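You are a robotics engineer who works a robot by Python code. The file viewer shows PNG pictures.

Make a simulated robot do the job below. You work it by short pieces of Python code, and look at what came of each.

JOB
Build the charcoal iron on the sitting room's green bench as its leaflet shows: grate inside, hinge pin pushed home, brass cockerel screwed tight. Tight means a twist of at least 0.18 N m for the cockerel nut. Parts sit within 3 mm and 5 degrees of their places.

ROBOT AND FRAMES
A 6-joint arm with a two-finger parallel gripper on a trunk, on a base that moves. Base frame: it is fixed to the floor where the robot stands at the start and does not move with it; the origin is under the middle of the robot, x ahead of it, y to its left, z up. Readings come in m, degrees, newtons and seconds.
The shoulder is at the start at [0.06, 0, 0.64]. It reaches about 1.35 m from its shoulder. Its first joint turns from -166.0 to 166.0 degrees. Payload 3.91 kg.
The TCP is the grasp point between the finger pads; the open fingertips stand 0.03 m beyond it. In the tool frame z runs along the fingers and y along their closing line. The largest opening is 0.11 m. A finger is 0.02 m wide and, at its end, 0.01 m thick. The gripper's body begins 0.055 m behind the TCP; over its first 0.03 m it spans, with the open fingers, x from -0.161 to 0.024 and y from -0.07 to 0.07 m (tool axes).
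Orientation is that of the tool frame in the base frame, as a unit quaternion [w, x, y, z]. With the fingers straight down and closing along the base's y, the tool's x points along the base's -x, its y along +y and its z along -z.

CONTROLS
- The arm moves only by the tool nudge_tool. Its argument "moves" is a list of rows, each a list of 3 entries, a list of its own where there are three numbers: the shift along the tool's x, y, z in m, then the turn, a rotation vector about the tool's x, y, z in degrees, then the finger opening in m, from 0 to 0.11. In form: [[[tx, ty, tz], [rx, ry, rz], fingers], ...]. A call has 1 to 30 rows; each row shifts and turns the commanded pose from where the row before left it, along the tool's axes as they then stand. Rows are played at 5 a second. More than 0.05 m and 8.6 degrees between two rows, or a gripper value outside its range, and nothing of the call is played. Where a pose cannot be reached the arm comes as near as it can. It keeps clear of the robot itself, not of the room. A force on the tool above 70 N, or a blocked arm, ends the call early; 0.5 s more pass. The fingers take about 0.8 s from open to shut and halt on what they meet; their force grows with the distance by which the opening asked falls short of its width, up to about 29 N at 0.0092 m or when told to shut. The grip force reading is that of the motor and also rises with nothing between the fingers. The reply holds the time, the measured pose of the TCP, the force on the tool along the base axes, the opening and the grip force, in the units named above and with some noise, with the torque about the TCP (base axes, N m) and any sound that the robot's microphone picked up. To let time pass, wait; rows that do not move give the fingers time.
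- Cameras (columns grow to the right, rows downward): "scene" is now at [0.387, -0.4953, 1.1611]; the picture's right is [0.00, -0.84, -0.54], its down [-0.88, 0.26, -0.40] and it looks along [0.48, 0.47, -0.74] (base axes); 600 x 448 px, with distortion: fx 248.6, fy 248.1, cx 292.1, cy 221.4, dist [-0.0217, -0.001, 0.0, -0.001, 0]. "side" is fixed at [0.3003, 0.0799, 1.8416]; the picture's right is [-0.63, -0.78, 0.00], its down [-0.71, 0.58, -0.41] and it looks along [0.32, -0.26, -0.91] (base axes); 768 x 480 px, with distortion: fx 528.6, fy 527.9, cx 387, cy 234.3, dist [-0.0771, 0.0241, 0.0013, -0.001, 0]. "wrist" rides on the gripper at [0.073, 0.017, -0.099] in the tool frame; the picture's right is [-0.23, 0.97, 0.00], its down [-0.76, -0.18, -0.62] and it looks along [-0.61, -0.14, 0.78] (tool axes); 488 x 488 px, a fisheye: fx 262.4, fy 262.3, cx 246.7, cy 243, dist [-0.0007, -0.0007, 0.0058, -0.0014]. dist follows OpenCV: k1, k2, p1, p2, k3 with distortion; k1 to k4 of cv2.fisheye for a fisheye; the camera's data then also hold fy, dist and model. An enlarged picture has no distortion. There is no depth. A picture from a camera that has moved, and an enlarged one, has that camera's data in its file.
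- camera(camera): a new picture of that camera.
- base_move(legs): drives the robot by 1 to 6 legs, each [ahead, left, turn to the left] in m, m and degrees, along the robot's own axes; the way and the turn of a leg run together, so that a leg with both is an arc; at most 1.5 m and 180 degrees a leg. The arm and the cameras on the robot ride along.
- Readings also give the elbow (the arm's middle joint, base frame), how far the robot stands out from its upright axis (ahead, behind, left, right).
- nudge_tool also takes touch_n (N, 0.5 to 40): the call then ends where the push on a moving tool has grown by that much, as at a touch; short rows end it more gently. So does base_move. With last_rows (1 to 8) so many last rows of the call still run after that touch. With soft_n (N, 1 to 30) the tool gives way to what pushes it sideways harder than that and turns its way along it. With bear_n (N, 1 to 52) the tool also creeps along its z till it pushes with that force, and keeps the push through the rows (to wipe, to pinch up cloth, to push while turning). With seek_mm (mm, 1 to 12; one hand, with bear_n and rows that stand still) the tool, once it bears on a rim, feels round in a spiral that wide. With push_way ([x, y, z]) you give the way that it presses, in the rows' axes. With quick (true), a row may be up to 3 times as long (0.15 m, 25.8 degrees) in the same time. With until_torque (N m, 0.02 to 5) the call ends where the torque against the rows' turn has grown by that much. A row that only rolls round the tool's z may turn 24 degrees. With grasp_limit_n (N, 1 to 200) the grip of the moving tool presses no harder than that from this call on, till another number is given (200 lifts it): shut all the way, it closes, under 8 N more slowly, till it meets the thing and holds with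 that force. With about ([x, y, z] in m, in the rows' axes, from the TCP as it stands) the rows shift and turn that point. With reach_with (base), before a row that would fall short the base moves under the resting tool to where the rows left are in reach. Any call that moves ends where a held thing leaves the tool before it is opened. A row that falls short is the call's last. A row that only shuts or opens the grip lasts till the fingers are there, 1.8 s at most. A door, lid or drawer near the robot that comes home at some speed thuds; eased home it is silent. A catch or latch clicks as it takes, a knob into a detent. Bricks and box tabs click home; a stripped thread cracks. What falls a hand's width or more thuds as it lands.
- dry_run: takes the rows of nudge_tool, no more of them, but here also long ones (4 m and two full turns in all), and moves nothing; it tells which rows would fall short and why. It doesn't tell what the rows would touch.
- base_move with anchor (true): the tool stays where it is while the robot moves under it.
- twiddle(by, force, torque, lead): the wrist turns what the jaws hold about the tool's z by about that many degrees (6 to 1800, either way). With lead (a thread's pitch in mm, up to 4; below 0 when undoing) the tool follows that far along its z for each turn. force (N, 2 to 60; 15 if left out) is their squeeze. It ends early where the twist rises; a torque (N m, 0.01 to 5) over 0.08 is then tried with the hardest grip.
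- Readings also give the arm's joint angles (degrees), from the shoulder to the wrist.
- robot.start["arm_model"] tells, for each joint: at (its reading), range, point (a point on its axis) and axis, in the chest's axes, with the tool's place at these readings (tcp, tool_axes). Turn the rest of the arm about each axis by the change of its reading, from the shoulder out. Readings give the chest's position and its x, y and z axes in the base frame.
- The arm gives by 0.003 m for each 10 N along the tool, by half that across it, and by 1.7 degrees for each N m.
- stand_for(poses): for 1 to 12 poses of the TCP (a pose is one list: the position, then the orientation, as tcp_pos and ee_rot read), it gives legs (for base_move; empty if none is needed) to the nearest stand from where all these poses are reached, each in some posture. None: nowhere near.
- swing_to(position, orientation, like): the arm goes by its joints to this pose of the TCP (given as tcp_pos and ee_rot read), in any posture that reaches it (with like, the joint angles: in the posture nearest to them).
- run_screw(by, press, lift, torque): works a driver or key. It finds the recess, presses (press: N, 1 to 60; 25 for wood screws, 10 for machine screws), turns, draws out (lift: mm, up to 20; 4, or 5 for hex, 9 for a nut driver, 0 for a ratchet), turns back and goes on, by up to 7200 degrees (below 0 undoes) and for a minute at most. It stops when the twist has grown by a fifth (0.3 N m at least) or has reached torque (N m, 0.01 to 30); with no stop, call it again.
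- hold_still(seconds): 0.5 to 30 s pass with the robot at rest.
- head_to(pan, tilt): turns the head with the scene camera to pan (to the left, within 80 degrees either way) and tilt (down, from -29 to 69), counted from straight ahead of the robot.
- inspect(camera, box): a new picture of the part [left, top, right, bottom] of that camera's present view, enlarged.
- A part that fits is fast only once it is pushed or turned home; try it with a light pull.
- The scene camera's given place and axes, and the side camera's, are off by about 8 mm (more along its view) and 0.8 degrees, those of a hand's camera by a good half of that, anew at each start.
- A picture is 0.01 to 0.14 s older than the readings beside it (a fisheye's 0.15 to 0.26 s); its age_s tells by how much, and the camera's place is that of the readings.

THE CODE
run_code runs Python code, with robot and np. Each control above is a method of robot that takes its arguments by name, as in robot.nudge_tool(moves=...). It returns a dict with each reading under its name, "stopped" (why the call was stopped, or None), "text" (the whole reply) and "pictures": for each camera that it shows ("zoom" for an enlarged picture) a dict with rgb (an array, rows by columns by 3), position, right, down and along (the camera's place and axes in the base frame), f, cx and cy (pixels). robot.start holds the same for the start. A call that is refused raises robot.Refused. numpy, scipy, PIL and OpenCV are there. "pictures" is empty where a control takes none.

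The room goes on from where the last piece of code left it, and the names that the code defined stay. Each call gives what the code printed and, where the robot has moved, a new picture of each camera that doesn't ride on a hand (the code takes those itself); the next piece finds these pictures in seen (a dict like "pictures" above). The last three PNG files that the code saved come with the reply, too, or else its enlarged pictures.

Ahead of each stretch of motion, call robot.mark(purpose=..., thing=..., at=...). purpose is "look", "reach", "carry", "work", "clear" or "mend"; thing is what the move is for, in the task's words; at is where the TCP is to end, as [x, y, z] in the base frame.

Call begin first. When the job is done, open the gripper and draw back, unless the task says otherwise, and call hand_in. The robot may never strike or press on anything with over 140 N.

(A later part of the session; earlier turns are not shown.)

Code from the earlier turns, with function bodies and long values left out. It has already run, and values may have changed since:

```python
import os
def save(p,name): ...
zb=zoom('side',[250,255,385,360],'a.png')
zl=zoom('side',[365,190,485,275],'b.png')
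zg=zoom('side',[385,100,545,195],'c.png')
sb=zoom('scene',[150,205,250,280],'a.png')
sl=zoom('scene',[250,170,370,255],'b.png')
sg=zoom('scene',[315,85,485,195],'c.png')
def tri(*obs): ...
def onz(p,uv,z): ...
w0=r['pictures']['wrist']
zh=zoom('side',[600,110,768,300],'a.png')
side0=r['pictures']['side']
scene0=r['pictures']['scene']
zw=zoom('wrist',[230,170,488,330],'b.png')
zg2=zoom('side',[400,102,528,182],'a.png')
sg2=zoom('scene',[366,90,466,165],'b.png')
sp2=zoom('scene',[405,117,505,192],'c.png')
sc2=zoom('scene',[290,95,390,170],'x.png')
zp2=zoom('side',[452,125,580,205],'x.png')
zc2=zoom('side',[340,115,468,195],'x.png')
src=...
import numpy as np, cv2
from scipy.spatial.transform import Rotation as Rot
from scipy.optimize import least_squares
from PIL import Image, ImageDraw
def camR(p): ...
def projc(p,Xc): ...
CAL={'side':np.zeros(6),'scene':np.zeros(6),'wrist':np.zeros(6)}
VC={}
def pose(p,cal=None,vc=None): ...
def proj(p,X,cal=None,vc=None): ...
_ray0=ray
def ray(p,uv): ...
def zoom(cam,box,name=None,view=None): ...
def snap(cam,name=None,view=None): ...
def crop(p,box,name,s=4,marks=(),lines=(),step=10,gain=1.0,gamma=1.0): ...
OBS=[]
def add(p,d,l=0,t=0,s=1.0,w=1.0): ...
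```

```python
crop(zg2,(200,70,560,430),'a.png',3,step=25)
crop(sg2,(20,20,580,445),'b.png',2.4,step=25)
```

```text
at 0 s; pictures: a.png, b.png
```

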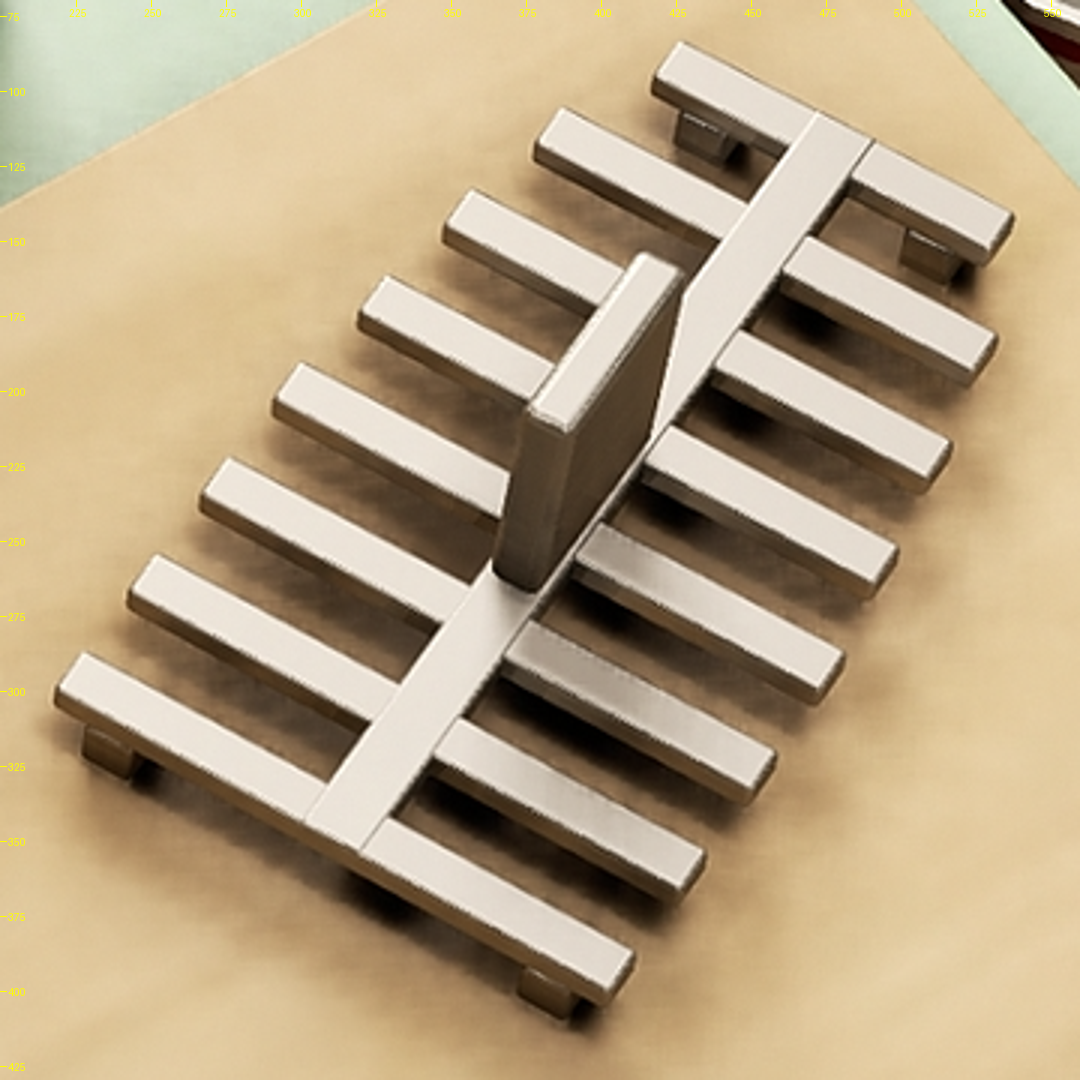

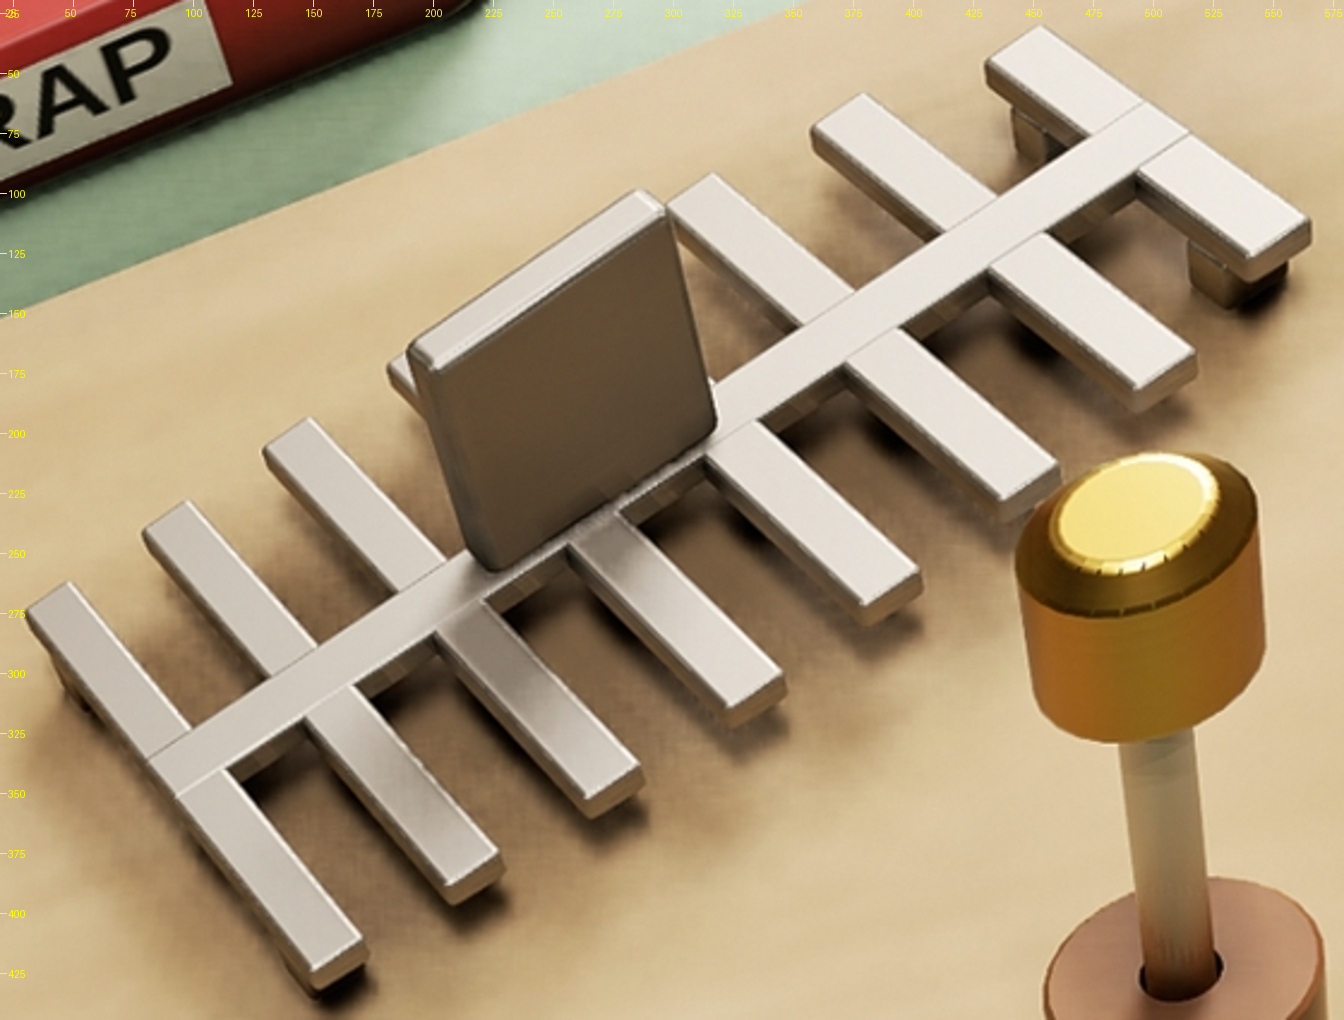

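```python
add(zl,{'L0':(1266,80),'Lf1':(1032,38),'Lf2':(782,62),'Lf3':(470,174),'Lf4':(105,355),'Ln1':(1196,281),'Ln2':(1043,468),'Ln3':(773,654),'Ln4':(399,848),'Lh':(1080,174),'Tn':(294,816),'Pf':(849,113),'Pr':(299,388)},95,55,2.4)
add(sl,{'L0':(1280,217),'Lf1':(1105,103),'Lf2':(885,53),'Ln1':(1083,395),'Ln2':(836,519),'Ln3':(540,584),'Ln4':(207,610),'Lh':(1050,251),'Tn':(169,550),'Pf':(541,81),'Pr':(46,177)},25,95,2.4)
add(zg2,{**{f'Gf{i}':q for i,q in enumerate([(71,671),(143,574),(216,477),(288,382),(373,295),(458,208),(549,127),(667,60)])},**{f'Gn{i}':q for i,q in enumerate([(620,973),(692,872),(762,772),(831,672),(885,567),(938,460),(983,354),(1000,233)])},'tab':(605,340)},200,70,3)
add(sg2,{'Gf0':(49,596),'Gf1':(165,516),'Gf2':(287,433),'Gf5':(690,188),'Gf6':(838,111),'Gf7':(1013,44),**{f'Gn{i}':q for i,q in enumerate([(337,952),(474,867),(614,781),(754,689),(890,586),(1030,483),(1166,373),(1280,238)])},'tab':(540,279),'pin':(1136,511)},20,20,2.4)
add(zg2,{'pin':(734,257)})
add(zg,{'board_fr':(428.5,26)}); add(sg,{'board_fr':(521.5,9)})
add(side0,{'lfTL':(72,195),'lfTR':(279,98)},w=1); add(scene0,{'lfTL':(114,124),'lfTR':(200,58)},w=1)
LEVEL=[lambda n:n[:2] in('Bo','Bi'), lambda n:n[:2]=='Bb', lambda n:n[:2]=='Bf', lambda n:n[:2] in('Gf','Gn'), lambda n:n[:2]=='lf', lambda n:n in('Hfi','Hno')]
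VERT=[('Bo0','Bb0'),('Bon1','Bbn1'),('Bon2','Bbn2'),('Bon4','Bbn4'),('Bi0','Bf0'),('Bif1','Bff1'),('Bif2','Bff2'),('Bif3','Bff3')]
PTS={}
EXTRA=[]
from scipy.sparse import lil_matrix
def ba(verbose=True,sig=1.2,vs=(0.0003,0.05)):
    names=sorted({n for _,n,_,_ in OBS}); cnt={n:sum(1 for o in OBS if o[1]==n) for n in names}
    views=sorted({o[0]['view'] for o in OBS if o[0].get('view')})
    X0=[]
    for n in names:
        if n in PTS: X0.append(PTS[n]); continue
        ob=[(o[0],o[2]) for o in OBS if o[1]==n]
        X0.append(tri(*ob)[0] if len({o[0].get('view') for o in ob})>1 else onz(*ob[0],0.81))
    cams=['side','scene','wrist']; nv=len(views); idx={n:i for i,n in enumerate(names)}
    x0=np.r_[np.concatenate([CAL[c] for c in cams]),np.concatenate([VC.get(v,np.zeros(6)) for v in views]),np.ravel(X0)]
    groups={}
    for p,n,uv,w in OBS: groups.setdefault(id(p),(p,[],[],[])); g=groups[id(p)]; g[1].append(idx[n]); g[2].append(uv); g[3].append(w)
    lv=[[idx[n] for n in names if f(n)] for f in LEVEL]
    pri={'side':np.r_[.005,.005,.008,[np.radians(.6)]*3],'scene':np.r_[.005,.005,.008,[np.radians(.6)]*3],'wrist':np.r_[.003,.003,.005,[np.radians(.35)]*3]}
    def un(x):
        return {c:x[6*i:6*i+6] for i,c in enumerate(cams)},{v:x[18+6*i:24+6*i] for i,v in enumerate(views)},x[18+6*nv:].reshape(-1,3)
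    def res(x):
        cal,vc,X=un(x); r=[]
        for p,ii,uv,w in groups.values(): r.append(((proj(p,X[ii],cal,vc)-np.array(uv))*np.array(w)[:,None]/sig).ravel())
        for g in lv:
            if len(g)>1: r.append((X[g,2]-X[g,2].mean())/0.0002)
        for a,b in VERT:
            if a in idx and b in idx: r.append((X[idx[a],:2]-X[idx[b],:2])/0.0005)
        for c in cams: r.append(cal[c]/pri[c])
        for v in views: r.append(vc[v]/np.r_[[vs[0]]*3,[np.radians(vs[1])]*3])
        for f in EXTRA: r.append(np.ravel(f(lambda n:X[idx[n]],cal,vc)))
        r.append(((X-np.array(X0))/0.2).ravel())
        return np.concatenate(r)
    s=least_squares(res,x0,x_scale=0.001,loss='soft_l1',f_scale=2.0,max_nfev=40)
    cal,vc,X=un(s.x); CAL.update(cal); VC.update(vc); PTS.update({n:X[i] for n,i in idx.items()})
    cov=np.linalg.inv(s.jac.T@s.jac); sd=np.sqrt(np.diag(cov)); global SD; SD={n:sd[18+6*nv+3*i:18+6*nv+3*i+3] for n,i in idx.items()}
    if verbose:
        for i,c in enumerate(cams): print(c,CAL[c][:3]*1000,np.degrees(CAL[c][3:]),'sd',(sd[6*i:6*i+3]*1000).round(1),np.degrees(sd[6*i+3:6*i+6]).round(2))
        for v in views: print(v,(VC[v][:3]*1000).round(2),np.degrees(VC[v][3:]).round(3))
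        e=[(float(np.linalg.norm(proj(p,PTS[n])[0]-uv)*w),n,p['cam'],p.get('view')) for p,n,uv,w in OBS]; e.sort(reverse=True)
        print('rms',np.sqrt(np.mean([q[0]**2 for q in e])),[(round(a,1),b,c,d) for a,b,c,d in e[:6]])
ba()
for n in sorted(PTS): print(n,PTS[n],(SD[n]*1000).round(1))
```

```text
side [ 0.2089  1.6756 17.8616] [0.2953 0.013  0.0947] sd [ 4.6  4.5 12.2] [0.19 0.27 0.39]
scene [-7.558  10.9012 -5.4532] [ 0.5157  0.4507 -0.2457] sd [6.5 5.5 6.5] [0.28 0.24 0.32]
wrist [-0. -0.  0.] [-0.  0.  0.] sd [3. 3. 5.] [0.35 0.35 0.35]
v0 [-0.03  0.01  0.02] [ 0.022  0.007 -0.008]
rms 3.5325017198828257 [(35.1, 'Bbn4', 'scene', 'v0'), (4.1, 'Bon4', 'side', None), (3.3, 'Bb0', 'side', None), (3.1, 'Bbn1', 'side', None), (3.1, 'Bo0', 'side', None), (3.1, 'Bbn2', 'side', None)]
Bb0 [0.6214 0.1183 0.7865] [ 6.7  7.9 10.5]
Bbf4 [ 0.6398 -0.0938  0.7867] [ 7.2  8.  10.5]
Bbn1 [0.594  0.0928 0.7865] [ 6.4  7.5 10.5]
Bbn2 [0.5732 0.056  0.7865] [ 6.3  7.1 10.5]
Bbn4 [ 0.5528 -0.0629  0.7864] [ 6.   6.1 10.5]
Bf0 [0.6256 0.1116 0.7785] [6.5 7.8 9.4]
Bff1 [0.6437 0.0855 0.7785] [6.6 7.6 9.4]
Bff2 [0.6552 0.0465 0.7785] [6.6 7.2 9.4]
Bff3 [ 0.6561 -0.0068  0.7785] [6.6 6.7 9.4]
Bi0 [0.6254 0.1118 0.8398] [6.5 7.8 8.7]
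Bif1 [0.6436 0.0855 0.8399] [6.6 7.5 8.7]
Bif2 [0.6551 0.0466 0.8399] [6.6 7.2 8.7]
Bif3 [ 0.6561 -0.0062  0.84  ] [6.5 6.7 8.7]
Bif4 [ 0.6492 -0.0697  0.8399] [6.4 6.2 8.7]
Bin1 [0.6011 0.0902 0.8399] [6.3 7.5 8.7]
Bin2 [0.5815 0.0551 0.8399] [6.1 7.1 8.7]
Bin3 [0.569  0.0036 0.84  ] [6.  6.5 8.7]
Bin4 [ 0.5621 -0.0597  0.8399] [5.9 6.  8.7]
Bo0 [0.6252 0.1185 0.8399] [6.5 7.9 8.7]
Bof1 [0.6479 0.0877 0.8399] [6.6 7.6 8.7]
Bof2 [0.6595 0.0476 0.8399] [6.6 7.2 8.7]
Bof3 [ 0.6605 -0.0065  0.84  ] [6.6 6.7 8.7]
Bof4 [ 0.6532 -0.0749  0.8399] [6.5 6.1 8.7]
Bon1 [0.5973 0.0929 0.8399] [6.3 7.5 8.7]
Bon2 [0.5763 0.056  0.8399] [6.1 7.1 8.7]
Bon3 [0.5643 0.0041 0.84  ] [5.9 6.5 8.7]
Bon4 [ 0.555  -0.063   0.8392] [5.9 6.1 8.7]
Gf0 [ 0.7565 -0.4416  0.7966] [7.8 6.5 9.2]
Gf1 [ 0.7619 -0.4586  0.7967] [7.9 6.6 9.2]
Gf2 [ 0.7673 -0.4761  0.7967] [8.  6.8 9.2]
Gf3 [ 0.7727 -0.4932  0.7967] [8.1 6.9 9.2]
Gf4 [ 0.7759 -0.5112  0.7967] [8.2 7.1 9.2]
Gf5 [ 0.7792 -0.5297  0.7967] [8.2 7.2 9.2]
Gf6 [ 0.7812 -0.5478  0.7967] [8.3 7.4 9.2]
Gf7 [ 0.7793 -0.5674  0.7968] [8.4 7.6 9.2]
Gn0 [ 0.678  -0.4657  0.7967] [7.1 6.4 9.2]
Gn1 [ 0.6833 -0.4831  0.7967] [7.2 6.6 9.2]
Gn2 [ 0.6886 -0.5004  0.7967] [7.3 6.7 9.2]
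Gn3 [ 0.6943 -0.5175  0.7968] [7.4 6.9 9.2]
Gn4 [ 0.7019 -0.5342  0.7968] [7.5 7.1 9.2]
Gn5 [ 0.7094 -0.551   0.7968] [7.6 7.2 9.2]
Gn6 [ 0.7178 -0.5673  0.7968] [7.7 7.4 9.2]
Gn7 [ 0.7308 -0.5825  0.7968] [7.9 7.6 9.2]
Hfi [ 0.6396 -0.0846  0.8475] [6.3 6.  8.6]
Hno [ 0.5548 -0.075   0.8474] [5.8 5.9 8.6]
L0 [ 0.6091 -0.3988  0.7936] [6.5 5.9 9.2]
Lf1 [ 0.6391 -0.375   0.7921] [6.6 5.8 9.2]
Lf2 [ 0.6614 -0.3402  0.7928] [6.7 5.7 9.2]
Lf3 [ 0.671  -0.281   0.8115] [ 64.8  63.2 178.5]
Lf4 [ 0.6829 -0.216   0.8116] [ 67.8  52.5 180.9]
Lh [ 0.6154 -0.364   0.7931] [6.5 5.7 9.2]
Ln1 [ 0.5899 -0.3661  0.7922] [6.3 5.7 9.2]
Ln2 [ 0.581  -0.3251  0.7914] [6.2 5.5 9.2]
Ln3 [ 0.5846 -0.2715  0.789 ] [6.1 5.4 9.2]
Ln4 [ 0.5966 -0.2047  0.7893] [6.1 5.5 9.2]
Pf [ 0.6246 -0.3147  0.861 ] [6.3 5.5 8.4]
Pr [ 0.6424 -0.2212  0.8591] [6.3 5.5 8.5]
Tn [ 0.611  -0.1955  0.789 ] [6.2 5.5 9.2]
board_fr [ 0.8089 -0.6119  0.7853] [8.9 8.1 9.5]
lfTL [1.002  0.2353 1.0199] [11.4 10.7  8. ]
lfTR [ 0.9403 -0.1712  1.02  ] [10.  7.  8.]
pin [ 0.6087 -0.5394  0.8997] [6.7 6.9 8.1]
stud [0.6224 0.0844 0.8574] [6.4 7.4 8.6]
tab [ 0.7348 -0.5083  0.8336] [7.7 6.9 8.8]
at 0 s; pictures: none, as the robot has not moved
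```

```python
for n in PTS:
    if n[:2]=='Bb': PTS[n][2]=0.771
ba(); ba()
for n in ['Bb0','Bbn4','Bbf4','Bf0','Bo0','Bon4','Bof4','Hfi','Hno','stud','tab','Gf0','Gn0','Gf7','Gn7','pin','Pf','Pr','Lh','board_fr']: print(n,PTS[n])
AM=robot.start['arm_model']
def state(r):
    global S
    S=r; q=r['ee_rot']; return np.array(r['tcp_pos']),Rot.from_quat([q[1],q[2],q[3],q[0]]).as_matrix()
def Rdown(psi):  # fingers down, scene camera toward azimuth psi
    return Rot.from_euler('z',psi,degrees=True).as_matrix()@np.diag([-1.,1,-1])
print(state(robot.start))
```

```text
side [-2.0601 -3.2108  2.873 ] [ 0.1097 -0.5059 -0.1951] sd [4.6 4.3 7.7] [0.16 0.23 0.37]
scene [-0.1742  4.0865 -5.2276] [ 0.2773 -0.4537 -0.2127] sd [4.8 4.4 5.7] [0.26 0.22 0.3 ]
wrist [ 0.  0. -0.] [-0. -0. -0.] sd [3. 3. 5.] [0.35 0.35 0.35]
v0 [-0.02  0.    0.  ] [ 0.002 -0.003  0.001]
rms 0.427828001659336 [(1.2, 'lfTL', 'scene', 'v0'), (1.1, 'Bin3', 'scene', 'v0'), (1.0, 'pin', 'side', None), (1.0, 'Bof3', 'scene', 'v0'), (0.9, 'Bon1', 'side', None), (0.9, 'Bon1', 'scene', 'v0')]
side [-2.573  -3.0878  2.403 ] [ 0.11   -0.5266 -0.2042] sd [4.7 4.3 7.6] [0.16 0.23 0.37]
scene [ 0.1833  3.8897 -4.4899] [ 0.2721 -0.4618 -0.2233] sd [4.8 4.3 5.7] [0.26 0.22 0.3 ]
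wrist [-0.  0.  0.] [ 0.  0. -0.] sd [3. 3. 5.] [0.35 0.35 0.35]
v0 [-0.01 -0.   -0.  ] [ 0.002 -0.003  0.001]
rms 0.4281514609022762 [(1.2, 'lfTL', 'scene', 'v0'), (1.1, 'Bin3', 'scene', 'v0'), (1.0, 'pin', 'side', None), (1.0, 'Bof3', 'scene', 'v0'), (1.0, 'Bon1', 'side', None), (0.9, 'Bon1', 'scene', 'v0')]
Bb0 [0.6337 0.1334 0.7633]
Bbn4 [ 0.5643 -0.0537  0.7633]
Bbf4 [ 0.6628 -0.0641  0.7633]
Bf0 [0.6334 0.1262 0.7752]
Bo0 [0.6338 0.1334 0.8375]
Bon4 [ 0.5642 -0.0535  0.8374]
Bof4 [ 0.6626 -0.0642  0.8375]
Hfi [ 0.6499 -0.0747  0.8427]
Hno [ 0.5629 -0.0655  0.8427]
stud [0.6302 0.0975 0.8559]
tab [ 0.7529 -0.5088  0.8212]
Gf0 [ 0.775  -0.4396  0.7832]
Gn0 [ 0.6943 -0.465   0.7832]
Gf7 [ 0.7987 -0.5687  0.7832]
Gn7 [ 0.7488 -0.5846  0.7832]
pin [ 0.6242 -0.5432  0.8874]
Pf [ 0.6374 -0.3107  0.8522]
Pr [ 0.6544 -0.2146  0.8521]
Lh [ 0.6284 -0.3608  0.7819]
board_fr [ 0.8304 -0.6145  0.7696]
(array([ 0.2312, -0.5365,  1.095 ]), array([[-1.   ,  0.   , -0.002],
       [ 0.   ,  1.   ,  0.   ],
       [ 0.002,  0.   , -1.   ]]))
at 0 s; pictures: none, as the robot has not moved
```

```python
from scipy.spatial.transform import Slerp
def cur():
    return state(S)
def plan(wps,start=None,vmax=0.045,wmax=8.0,blend=0.04,ease=True):
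    """wps: list of (pos,R,opening). rounded corners, eased ends -> list of poses"""
    p0,R0,w0_=start if start is not None else (*cur(),OPEN)
    P=[np.array(p0,float)]+[np.array(w[0],float) for w in wps]; Rs=[R0]+[w[1] for w in wps]; W=[w0_]+[w[2] for w in wps]
    dp=[];dR=[];dw=[];cost=[]
    for i in range(len(wps)):
        rv=Rot.from_matrix(Rs[i].T@Rs[i+1]).as_rotvec()
        c=max(np.linalg.norm(P[i+1]-P[i])/vmax,np.degrees(np.linalg.norm(rv))/wmax,1e-3); n=max(2,int(c*40))
        for k in range(n):
            s=(k+1)/n; dp.append(P[i]+s*(P[i+1]-P[i])); dR.append(Rs[i]@Rot.from_rotvec(rv*s).as_matrix()); dw.append(W[i]+s*(W[i+1]-W[i]))
    dp=np.array([P[0]]+dp); q=Rot.from_matrix(np.array([R0]+dR)).as_quat(); dw=np.array([W[0]]+dw)
    for i in range(1,len(q)):
        if q[i]@q[i-1]<0: q[i]*=-1
    if len(wps)>1 and blend>0:
        h=min(int(40*blend/vmax),len(dp)//2-1)
        def sm(a):
            b=np.r_[2*a[0]-a[h:0:-1],a,2*a[-1]-a[-2:-h-2:-1]]; k=np.ones(2*h+1)/(2*h+1)
            return np.array([np.convolve(b[:,j],k,'valid') for j in range(a.shape[1])]).T
        if h>0: dp=sm(dp); q=sm(q)
    rr=Rot.from_quat(q)
    c=np.r_[0,np.cumsum(np.maximum(np.maximum(np.linalg.norm(np.diff(dp,axis=0),axis=1)/vmax,np.degrees((rr[:-1].inv()*rr[1:]).magnitude())/wmax),1e-9))]
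    T=c[-1]; n=max(1,int(np.ceil(T)))
    if ease and T>1.5:
        n=int(np.ceil(T+1.0)); wt=np.ones(n); wt[0]=wt[-1]=0.5
    else: wt=np.ones(n)
    s=np.minimum(np.cumsum(wt)/wt.sum()*T,T); sl_=Slerp(c,rr)
    return [(np.array([np.interp(t,c,dp[:,j]) for j in range(3)]),sl_(t).as_matrix(),float(np.interp(t,c,dw))) for t in s],(p0,R0)
def torows(poses,st):
    p,R=st; rows=[]
    for p1,R1,w in poses:
        rows.append([[float(v) for v in R.T@(p1-p)],[float(v) for v in np.degrees(Rot.from_matrix(R.T@R1).as_rotvec())],float(np.clip(w,0,0.11))]); p,R=p1,R1
    return rows
def show(r):
    p,R=state(r)
    print('t',r['clock'],'tcp',p,'z',R[:,2],'psi',round(np.degrees(np.arctan2(-R[1,0],-R[0,0])),2),'F',r['force'],'T',r['wrist_torque'],'w',r['width'],'g',r['grasp_force'],'J',r['joint angles'],'stop',r['stopped'])
    ex=[l for l in r['text'].split('\n') if l.split(':')[0] not in ('clock','tcp_pos','ee_rot','force','wrist_torque','width','grasp_force','joint angles','elbow','robot x, y, heading','stands out','chest position','chest axes','head pan, tilt')]
    if ex: print('  |',' | '.join(ex))
def run(rows,**kw):
    global OPEN
    for i in range(0,len(rows),30):
        r=robot.nudge_tool(moves=rows[i:i+30],**kw); show(r); OPEN=rows[i:i+30][-1][2]
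        if r['stopped']: break
    return r
def go(wps,dry=False,vmax=0.045,wmax=8.0,blend=0.04,tail=0,**kw):
    rows=torows(*plan(wps,vmax=vmax,wmax=wmax,blend=blend))
    rows+= [[[0,0,0],[0,0,0],rows[-1][2]]]*tail
    if dry:
        print(len(rows),'rows'); print(robot.dry_run(moves=rows[:30])['text']); return rows
    return run(rows,**kw)
OPEN=0.11; state(robot.start)
g0=(PTS['Gf0']+PTS['Gn0'])/2; g7=(PTS['Gf7']+PTS['Gn7'])/2; d=g7-g0; psiG=np.degrees(np.arctan2(d[1],d[0])); print(psiG,np.linalg.norm(d))
hov=np.r_[PTS['tab'][:2],0.935]
rows=go([([0.62,-0.515,1.0],Rdown(-58),0.06),(hov,Rdown(psiG),0.045)],dry=True)
```

```text
-72.55795605338598 0.13033161341092062
14 rows
every row is in reach
at 0 s; pictures: scene, side
```

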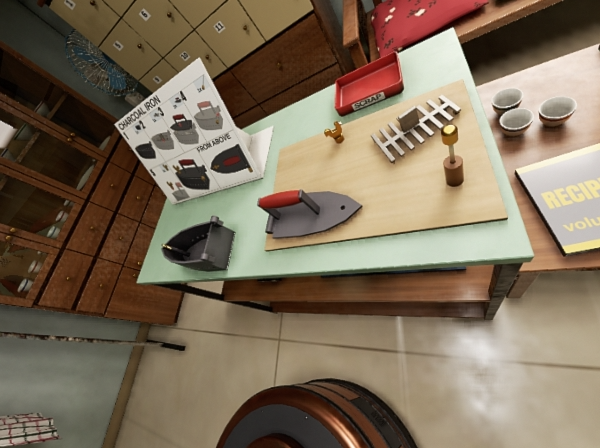

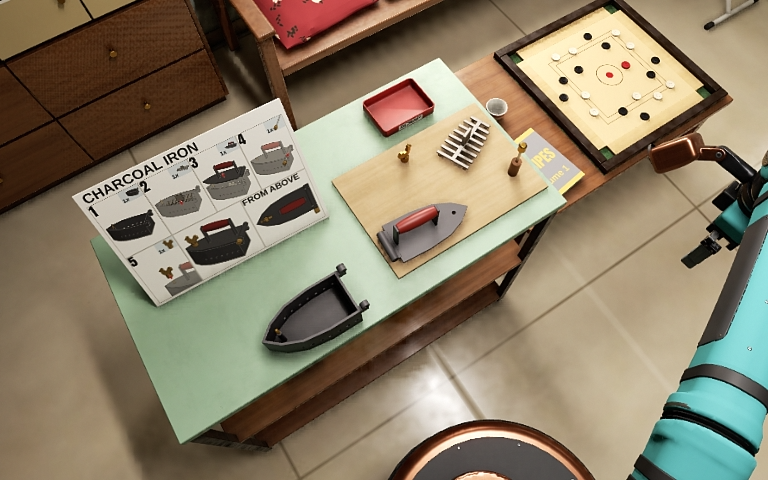

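```python
robot.mark(purpose='look',thing='grate',at=[0.2312,-0.5365,1.095])
r=robot.head_to(pan=0,tilt=45); show(r); print(r['head pan, tilt'])
s1=snap('scene','a.png','v1'); p,R=cur(); print('cam in tool',R.T@(s1['position']-p),R.T@s1['along'],R.T@s1['right'])
```

```text
t 1.7 tcp [ 0.2313 -0.5365  1.0947] z [-0.002  0.    -1.   ] psi -0.0 F [-0.4, 0.1, 0.4] T [-0.01, 0.01, 0.01] w 0.11 g 0.1 J [72.3, -2.9, 0.0, 90.7, -0.1, 92.2, -72.4] stop None
  | cut short: leg 1
[6.7, 29.6]
cam in tool [-0.0577  0.0116 -0.0315] [0.4941 0.1019 0.8634] [-0.0009 -0.993   0.1177]
at 2 s; pictures: scene, side, a.png
```

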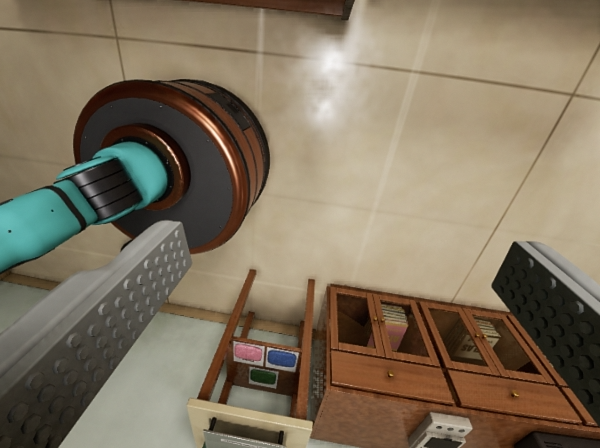

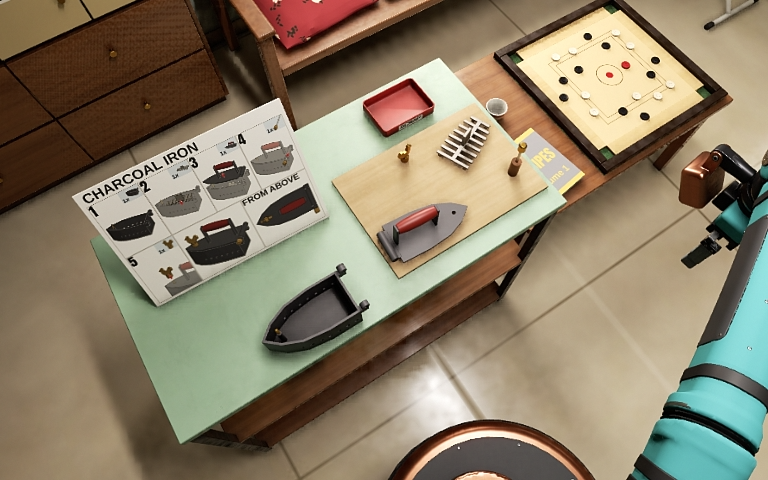

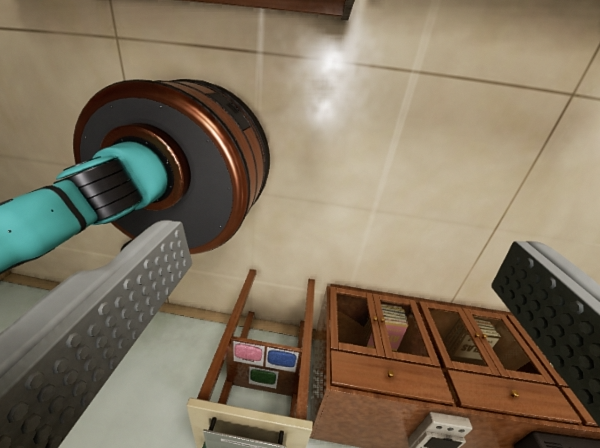

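```python
zh1=zoom('side',[640,135,768,275],'x.png')
p,R=cur()
def tool2base(X,pR=None):
    p,R=pR if pR is not None else cur(); return p+np.atleast_2d(X)@R.T
def fingers(w):
    L=[]
    for s in(-1,1):
        a,b=s*w/2,s*(w/2+.01)
        L.append(np.array([[-.01,a,0.0],[-.01,a,.03],[.01,a,.03],[.01,a,0.0]])); L.append(np.array([[-.01,a,.03],[-.01,b,.03],[.01,b,.03],[.01,a,.03]]))
    return L
o,Rc=pose(s1)
box=[np.array([[sx*.025,sy*.025,z] for sx,sy in[(-1,-1),(1,-1),(1,1),(-1,1),(-1,-1)]])@Rc.T+o for z in(0,-.07)]
crop(zh1,(150,0,650,480),'a.png',2,lines=[proj(zh1,b) for b in box]+[proj(zh1,tool2base(f)) for f in fingers(.11)],marks=proj(zh1,o),step=50)
w1=snap('wrist',None,'v1w')
crop(w1,(0,0,488,488),'b.png',2,lines=[proj(w1,tool2base(f)) for f in fingers(.11)],step=50)
crop(s1,(0,0,600,448),'c.png',2,lines=[proj(s1,tool2base(f)) for f in fingers(.11)],step=50)
```

```text
at 2 s; pictures: a.png, b.png, c.png
```

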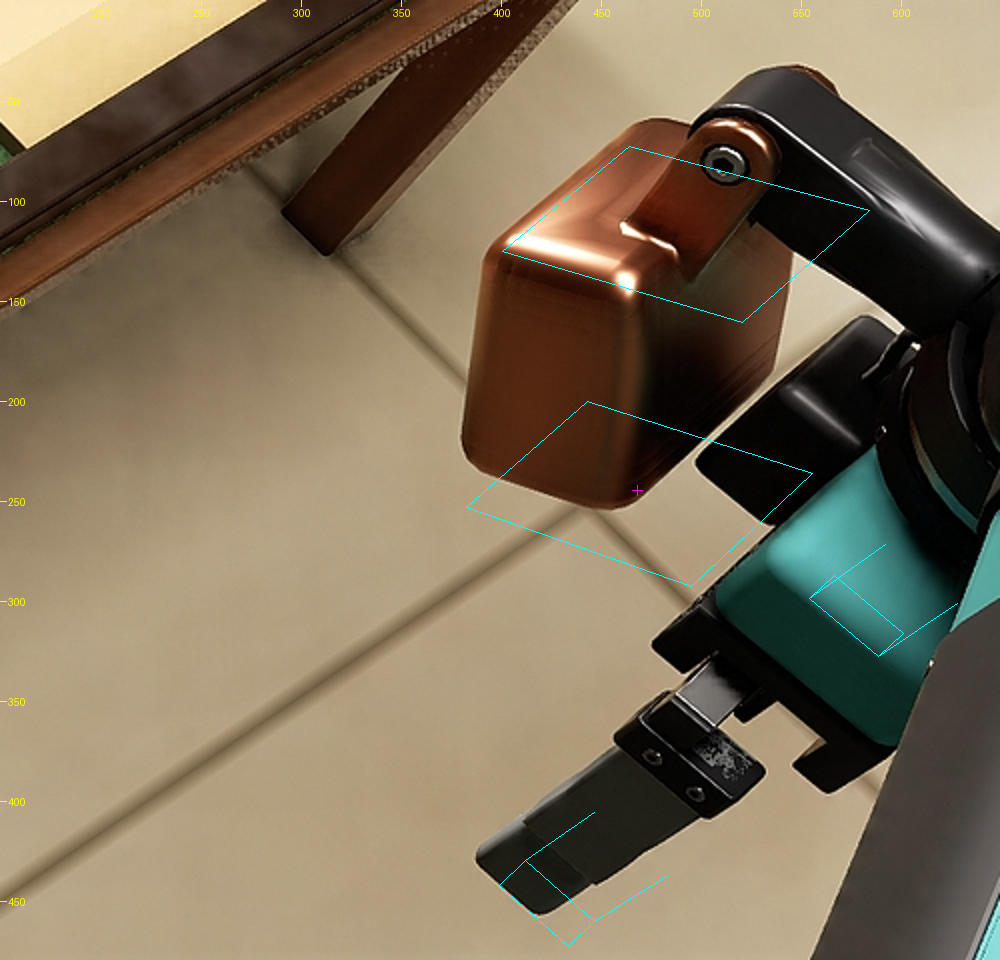

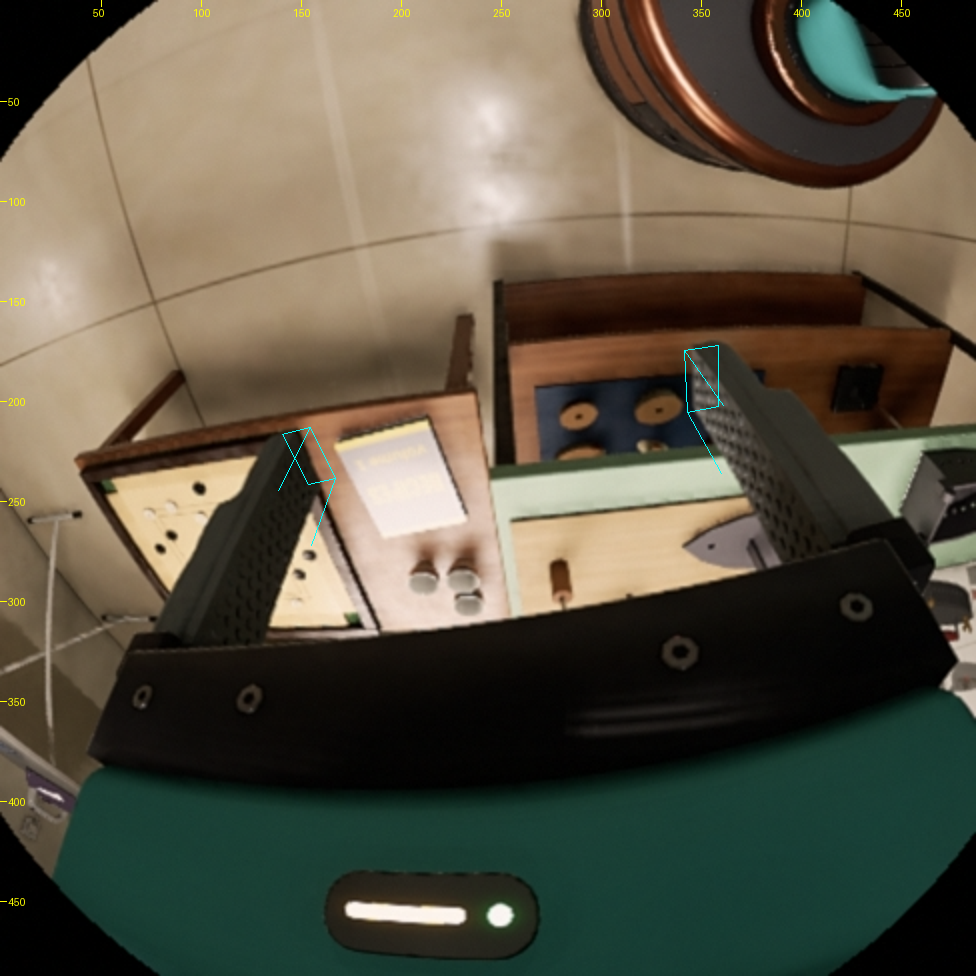

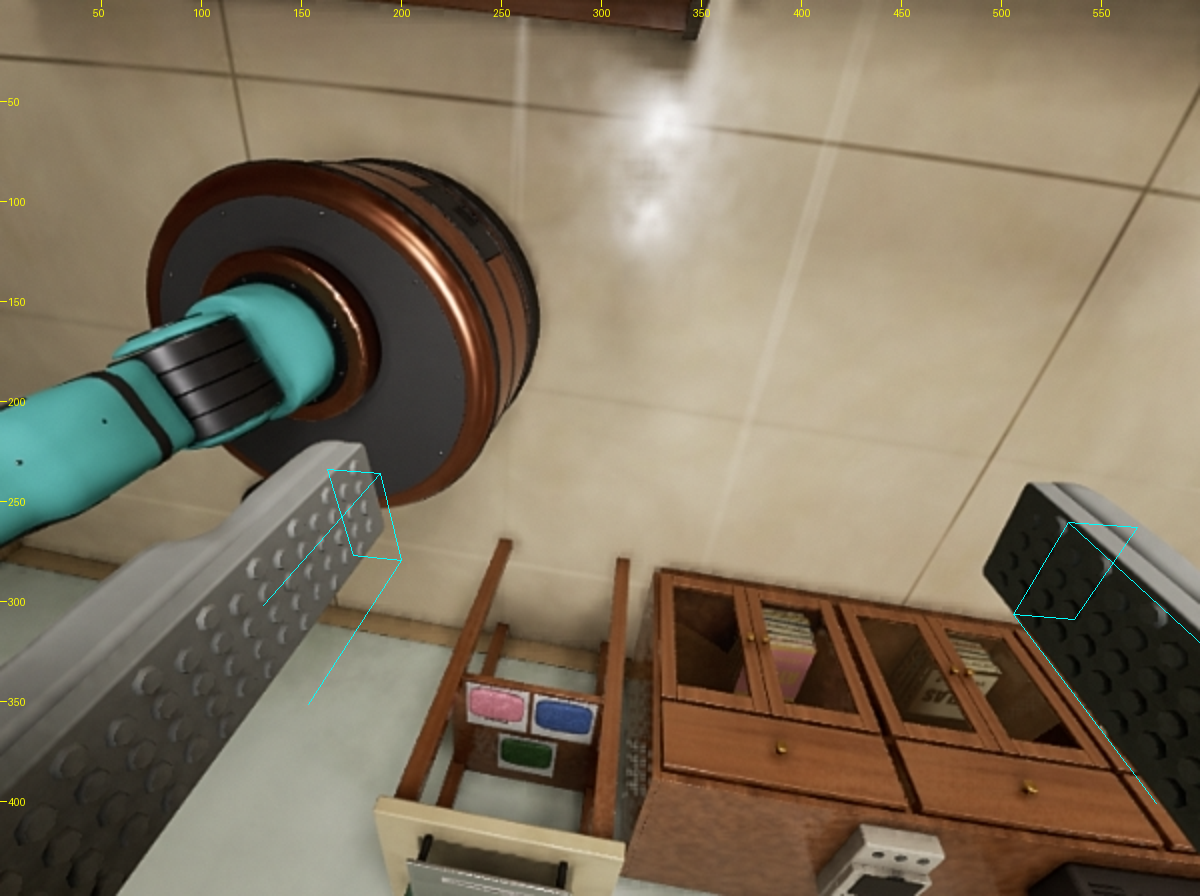

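```python
fa=zoom('wrist',[310,150,400,240],None,'v1w'); fb=zoom('wrist',[110,195,200,285],None,'v1w')
fc=zoom('scene',[130,205,230,280],None,'v1'); fd=zoom('scene',[470,225,570,300],None,'v1')
def montage(ims,name,cols=2):
    ims=[i if isinstance(i,Image.Image) else Image.fromarray(i['rgb']) for i in ims]
    w=max(i.width for i in ims);h=max(i.height for i in ims); M=Image.new('RGB',(w*cols,h*((len(ims)+cols-1)//cols)))
    for k,i in enumerate(ims): M.paste(i,((k%cols)*w,(k//cols)*h))
    M.save(name)
montage([crop(f,(0,0,488,488),None,1,step=50,gamma=.6) for f in(fa,fb)],'a.png')
montage([crop(f,(0,0,600,448),None,1,step=50,gamma=.7) for f in(fc,fd)],'b.png')
```

```text
at 2 s; pictures: a.png, b.png
```

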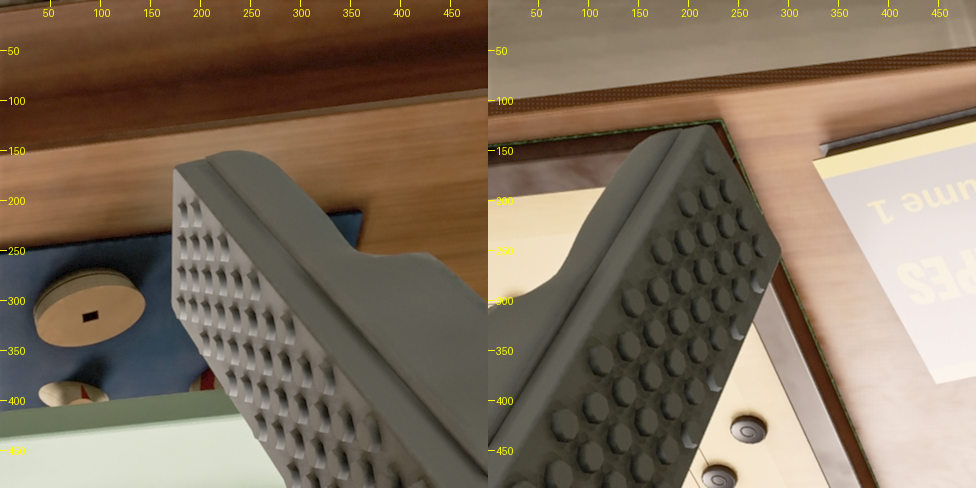

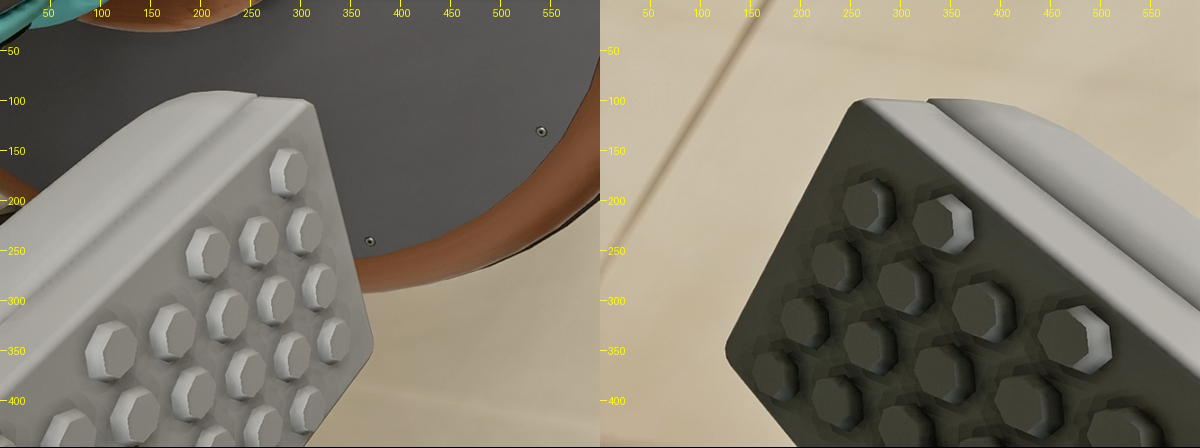

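```python
add(fa,{'Fpp':(174,166),'Fmp':(172,313)},w=.5); add(fb,{'Fpm':(223,123),'Fmm':(294,253)},w=.5)
add(fc,{'Fmp':(311,99),'Fpp':(375,354)},w=.4); add(fd,{'Fmm':(255,98),'Fpm':(123,352)},w=.4)
pR1=cur()
for f in(fa,fb,fc,fd,s1,w1): f['view']='v1'
for n,x,y in[('Fpp',1,1),('Fmp',-1,1),('Fpm',1,-1),('Fmm',-1,-1)]: PTS[n]=tool2base([x*.009,y*.0555,.03],pR1)[0]
def fcon(G,cal,vc):
    v=vc['v1']; p,R=pR1; R=Rot.from_rotvec(v[3:]).as_matrix()@R; p=p+v[:3]
    T=np.array([R.T@(G(n)-p) for n in('Fpp','Fmp','Fpm','Fmm')])*np.array([[1,1,1],[-1,1,1],[1,-1,1],[-1,-1,1]])
    m=T.mean(0); return np.r_[((T-m)/.0002).ravel(),(m-[.0095,.0555,.03])/[.001,.0007,.0007]]
EXTRA.append(fcon)
ba(); print([ (pR1[1].T@(PTS[n]-pR1[0])).round(4) for n in('Fpp','Fmp','Fpm','Fmm')], PTS['tab'])
def Rt(psi,tilt): return Rdown(psi)@Rot.from_euler('y',-tilt,degrees=True).as_matrix()
g0=(PTS['Gf0']+PTS['Gn0'])/2; g7=(PTS['Gf7']+PTS['Gn7'])/2; d=g7-g0; psiG=np.degrees(np.arctan2(d[1],d[0]))
RG=Rt(psiG,15); pG=PTS['tab']-[0,0,.011]-.019*RG[:,2]; hov=pG+[0,0,.07]; print(psiG,pG,hov)
robot.mark(purpose='reach',thing='grate',at=[float(v) for v in pG])
r=go([([0.63,-0.51,0.995],Rt(-58,12),0.055),(hov,RG,0.04)],tail=1)
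s2=snap('scene','a.png','v2'); w2=snap('wrist','b.png','v2'); pR2=cur()
```

```text
side [-1.7596 -2.6849  1.3327] [ 0.0829 -0.2777  0.2766] sd [4.  2.8 6.8] [0.15 0.18 0.19]
scene [ 3.6551  9.7932 -8.0491] [ 0.5298 -0.2404  0.2003] sd [0.4 0.5 1.2] [0.2  0.17 0.12]
wrist [ 1.0973 -0.8469  7.2571] [ 0.1422 -0.0078  0.2778] sd [1.  1.  1.8] [0.34 0.32 0.18]
v0 [-0.01  0.   -0.  ] [ 0.    -0.006  0.004]
v1 [ 0. -0. -0.] [0.    0.001 0.001]
rms 0.4454290761070819 [(1.2, 'lfTL', 'scene', 'v0'), (1.1, 'Bin3', 'scene', 'v0'), (1.1, 'pin', 'side', None), (1.0, 'Fmm', 'wrist', 'v1'), (0.9, 'Bon1', 'scene', 'v0'), (0.9, 'Bon1', 'side', None)]
[array([0.0099, 0.0558, 0.03  ]), array([-0.0098,  0.0557,  0.0299]), array([ 0.0097, -0.0558,  0.03  ]), array([-0.0098, -0.0557,  0.0299])] [ 0.747  -0.5154  0.818 ]
-73.1063409921069 [ 0.7456 -0.5107  0.8254] [ 0.7456 -0.5107  0.8954]
t 6.2 tcp [ 0.7452 -0.5094  0.8982] z [ 0.0749 -0.2454 -0.9665] psi -73.02 F [-0.7, -0.7, 0.3] T [0.02, 0.01, 0.02] w 0.0399 g 0.0 J [34.5, 21.8, 0.0, 80.6, -10.0, 66.0, 41.8] stop None
  | joints allow a turn about the tool's z of: [130.0, -210.0]
at 6 s; pictures: scene, side, a.png, b.png
```

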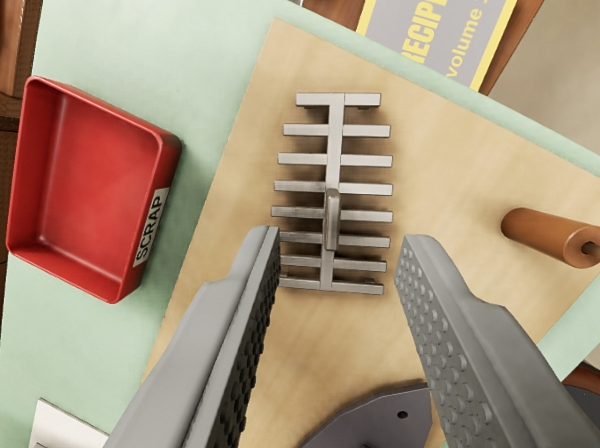

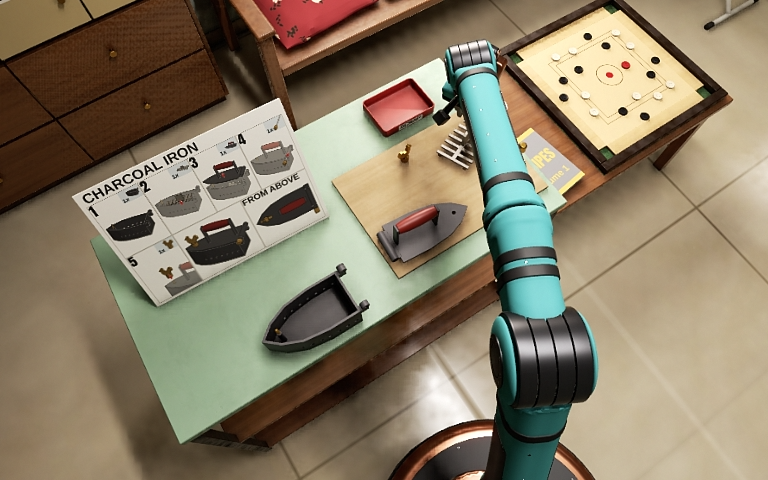

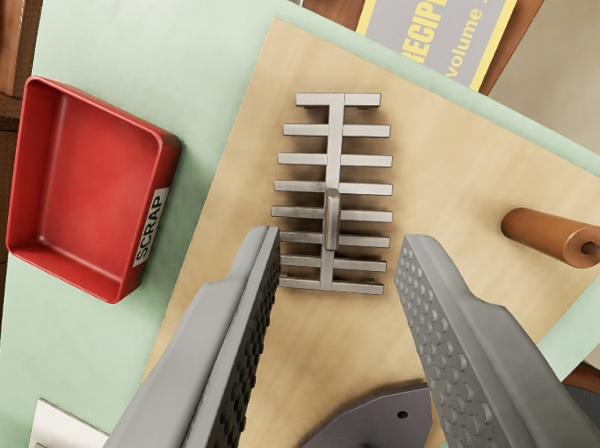

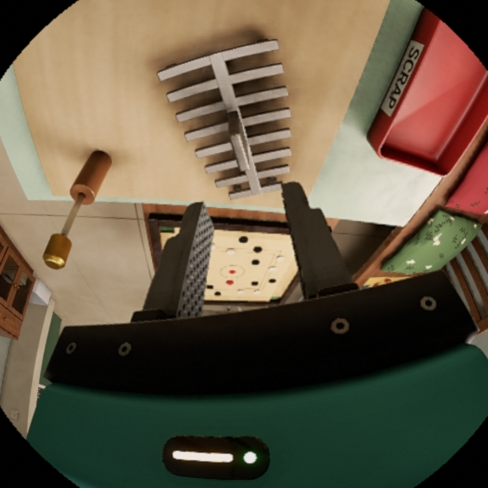

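```python
s2g=zoom('scene',[190,80,480,300],None,'v2'); w2g=zoom('wrist',[140,30,320,210],None,'v2')
gn=[n for n in PTS if n[0]=='G']+['tab']
crop(s2g,(150,10,450,448),'a.png',2.5,marks=proj(s2g,[PTS[n] for n in gn]),step=25)
crop(w2g,(0,0,488,488),'b.png',2.2,marks=proj(w2g,[PTS[n] for n in gn]),step=25)
w2p=zoom('wrist',[10,140,150,280],None,'v2'); s2l=zoom('scene',[340,358,460,448],None,'v2'); s2b=zoom('scene',[230,0,330,75],None,'v2')
montage([crop(w2p,(0,0,488,488),None,1,marks=proj(w2p,PTS['pin']),step=50),crop(s2l,(0,0,600,448),None,1,marks=proj(s2l,[PTS[n] for n in('Lh','L0','Lf1')]),step=50),crop(s2b,(0,0,600,448),None,1,marks=proj(s2b,PTS['board_fr']),step=50)],'c.png')
```

```text
at 6 s; pictures: a.png, b.png, c.png
```

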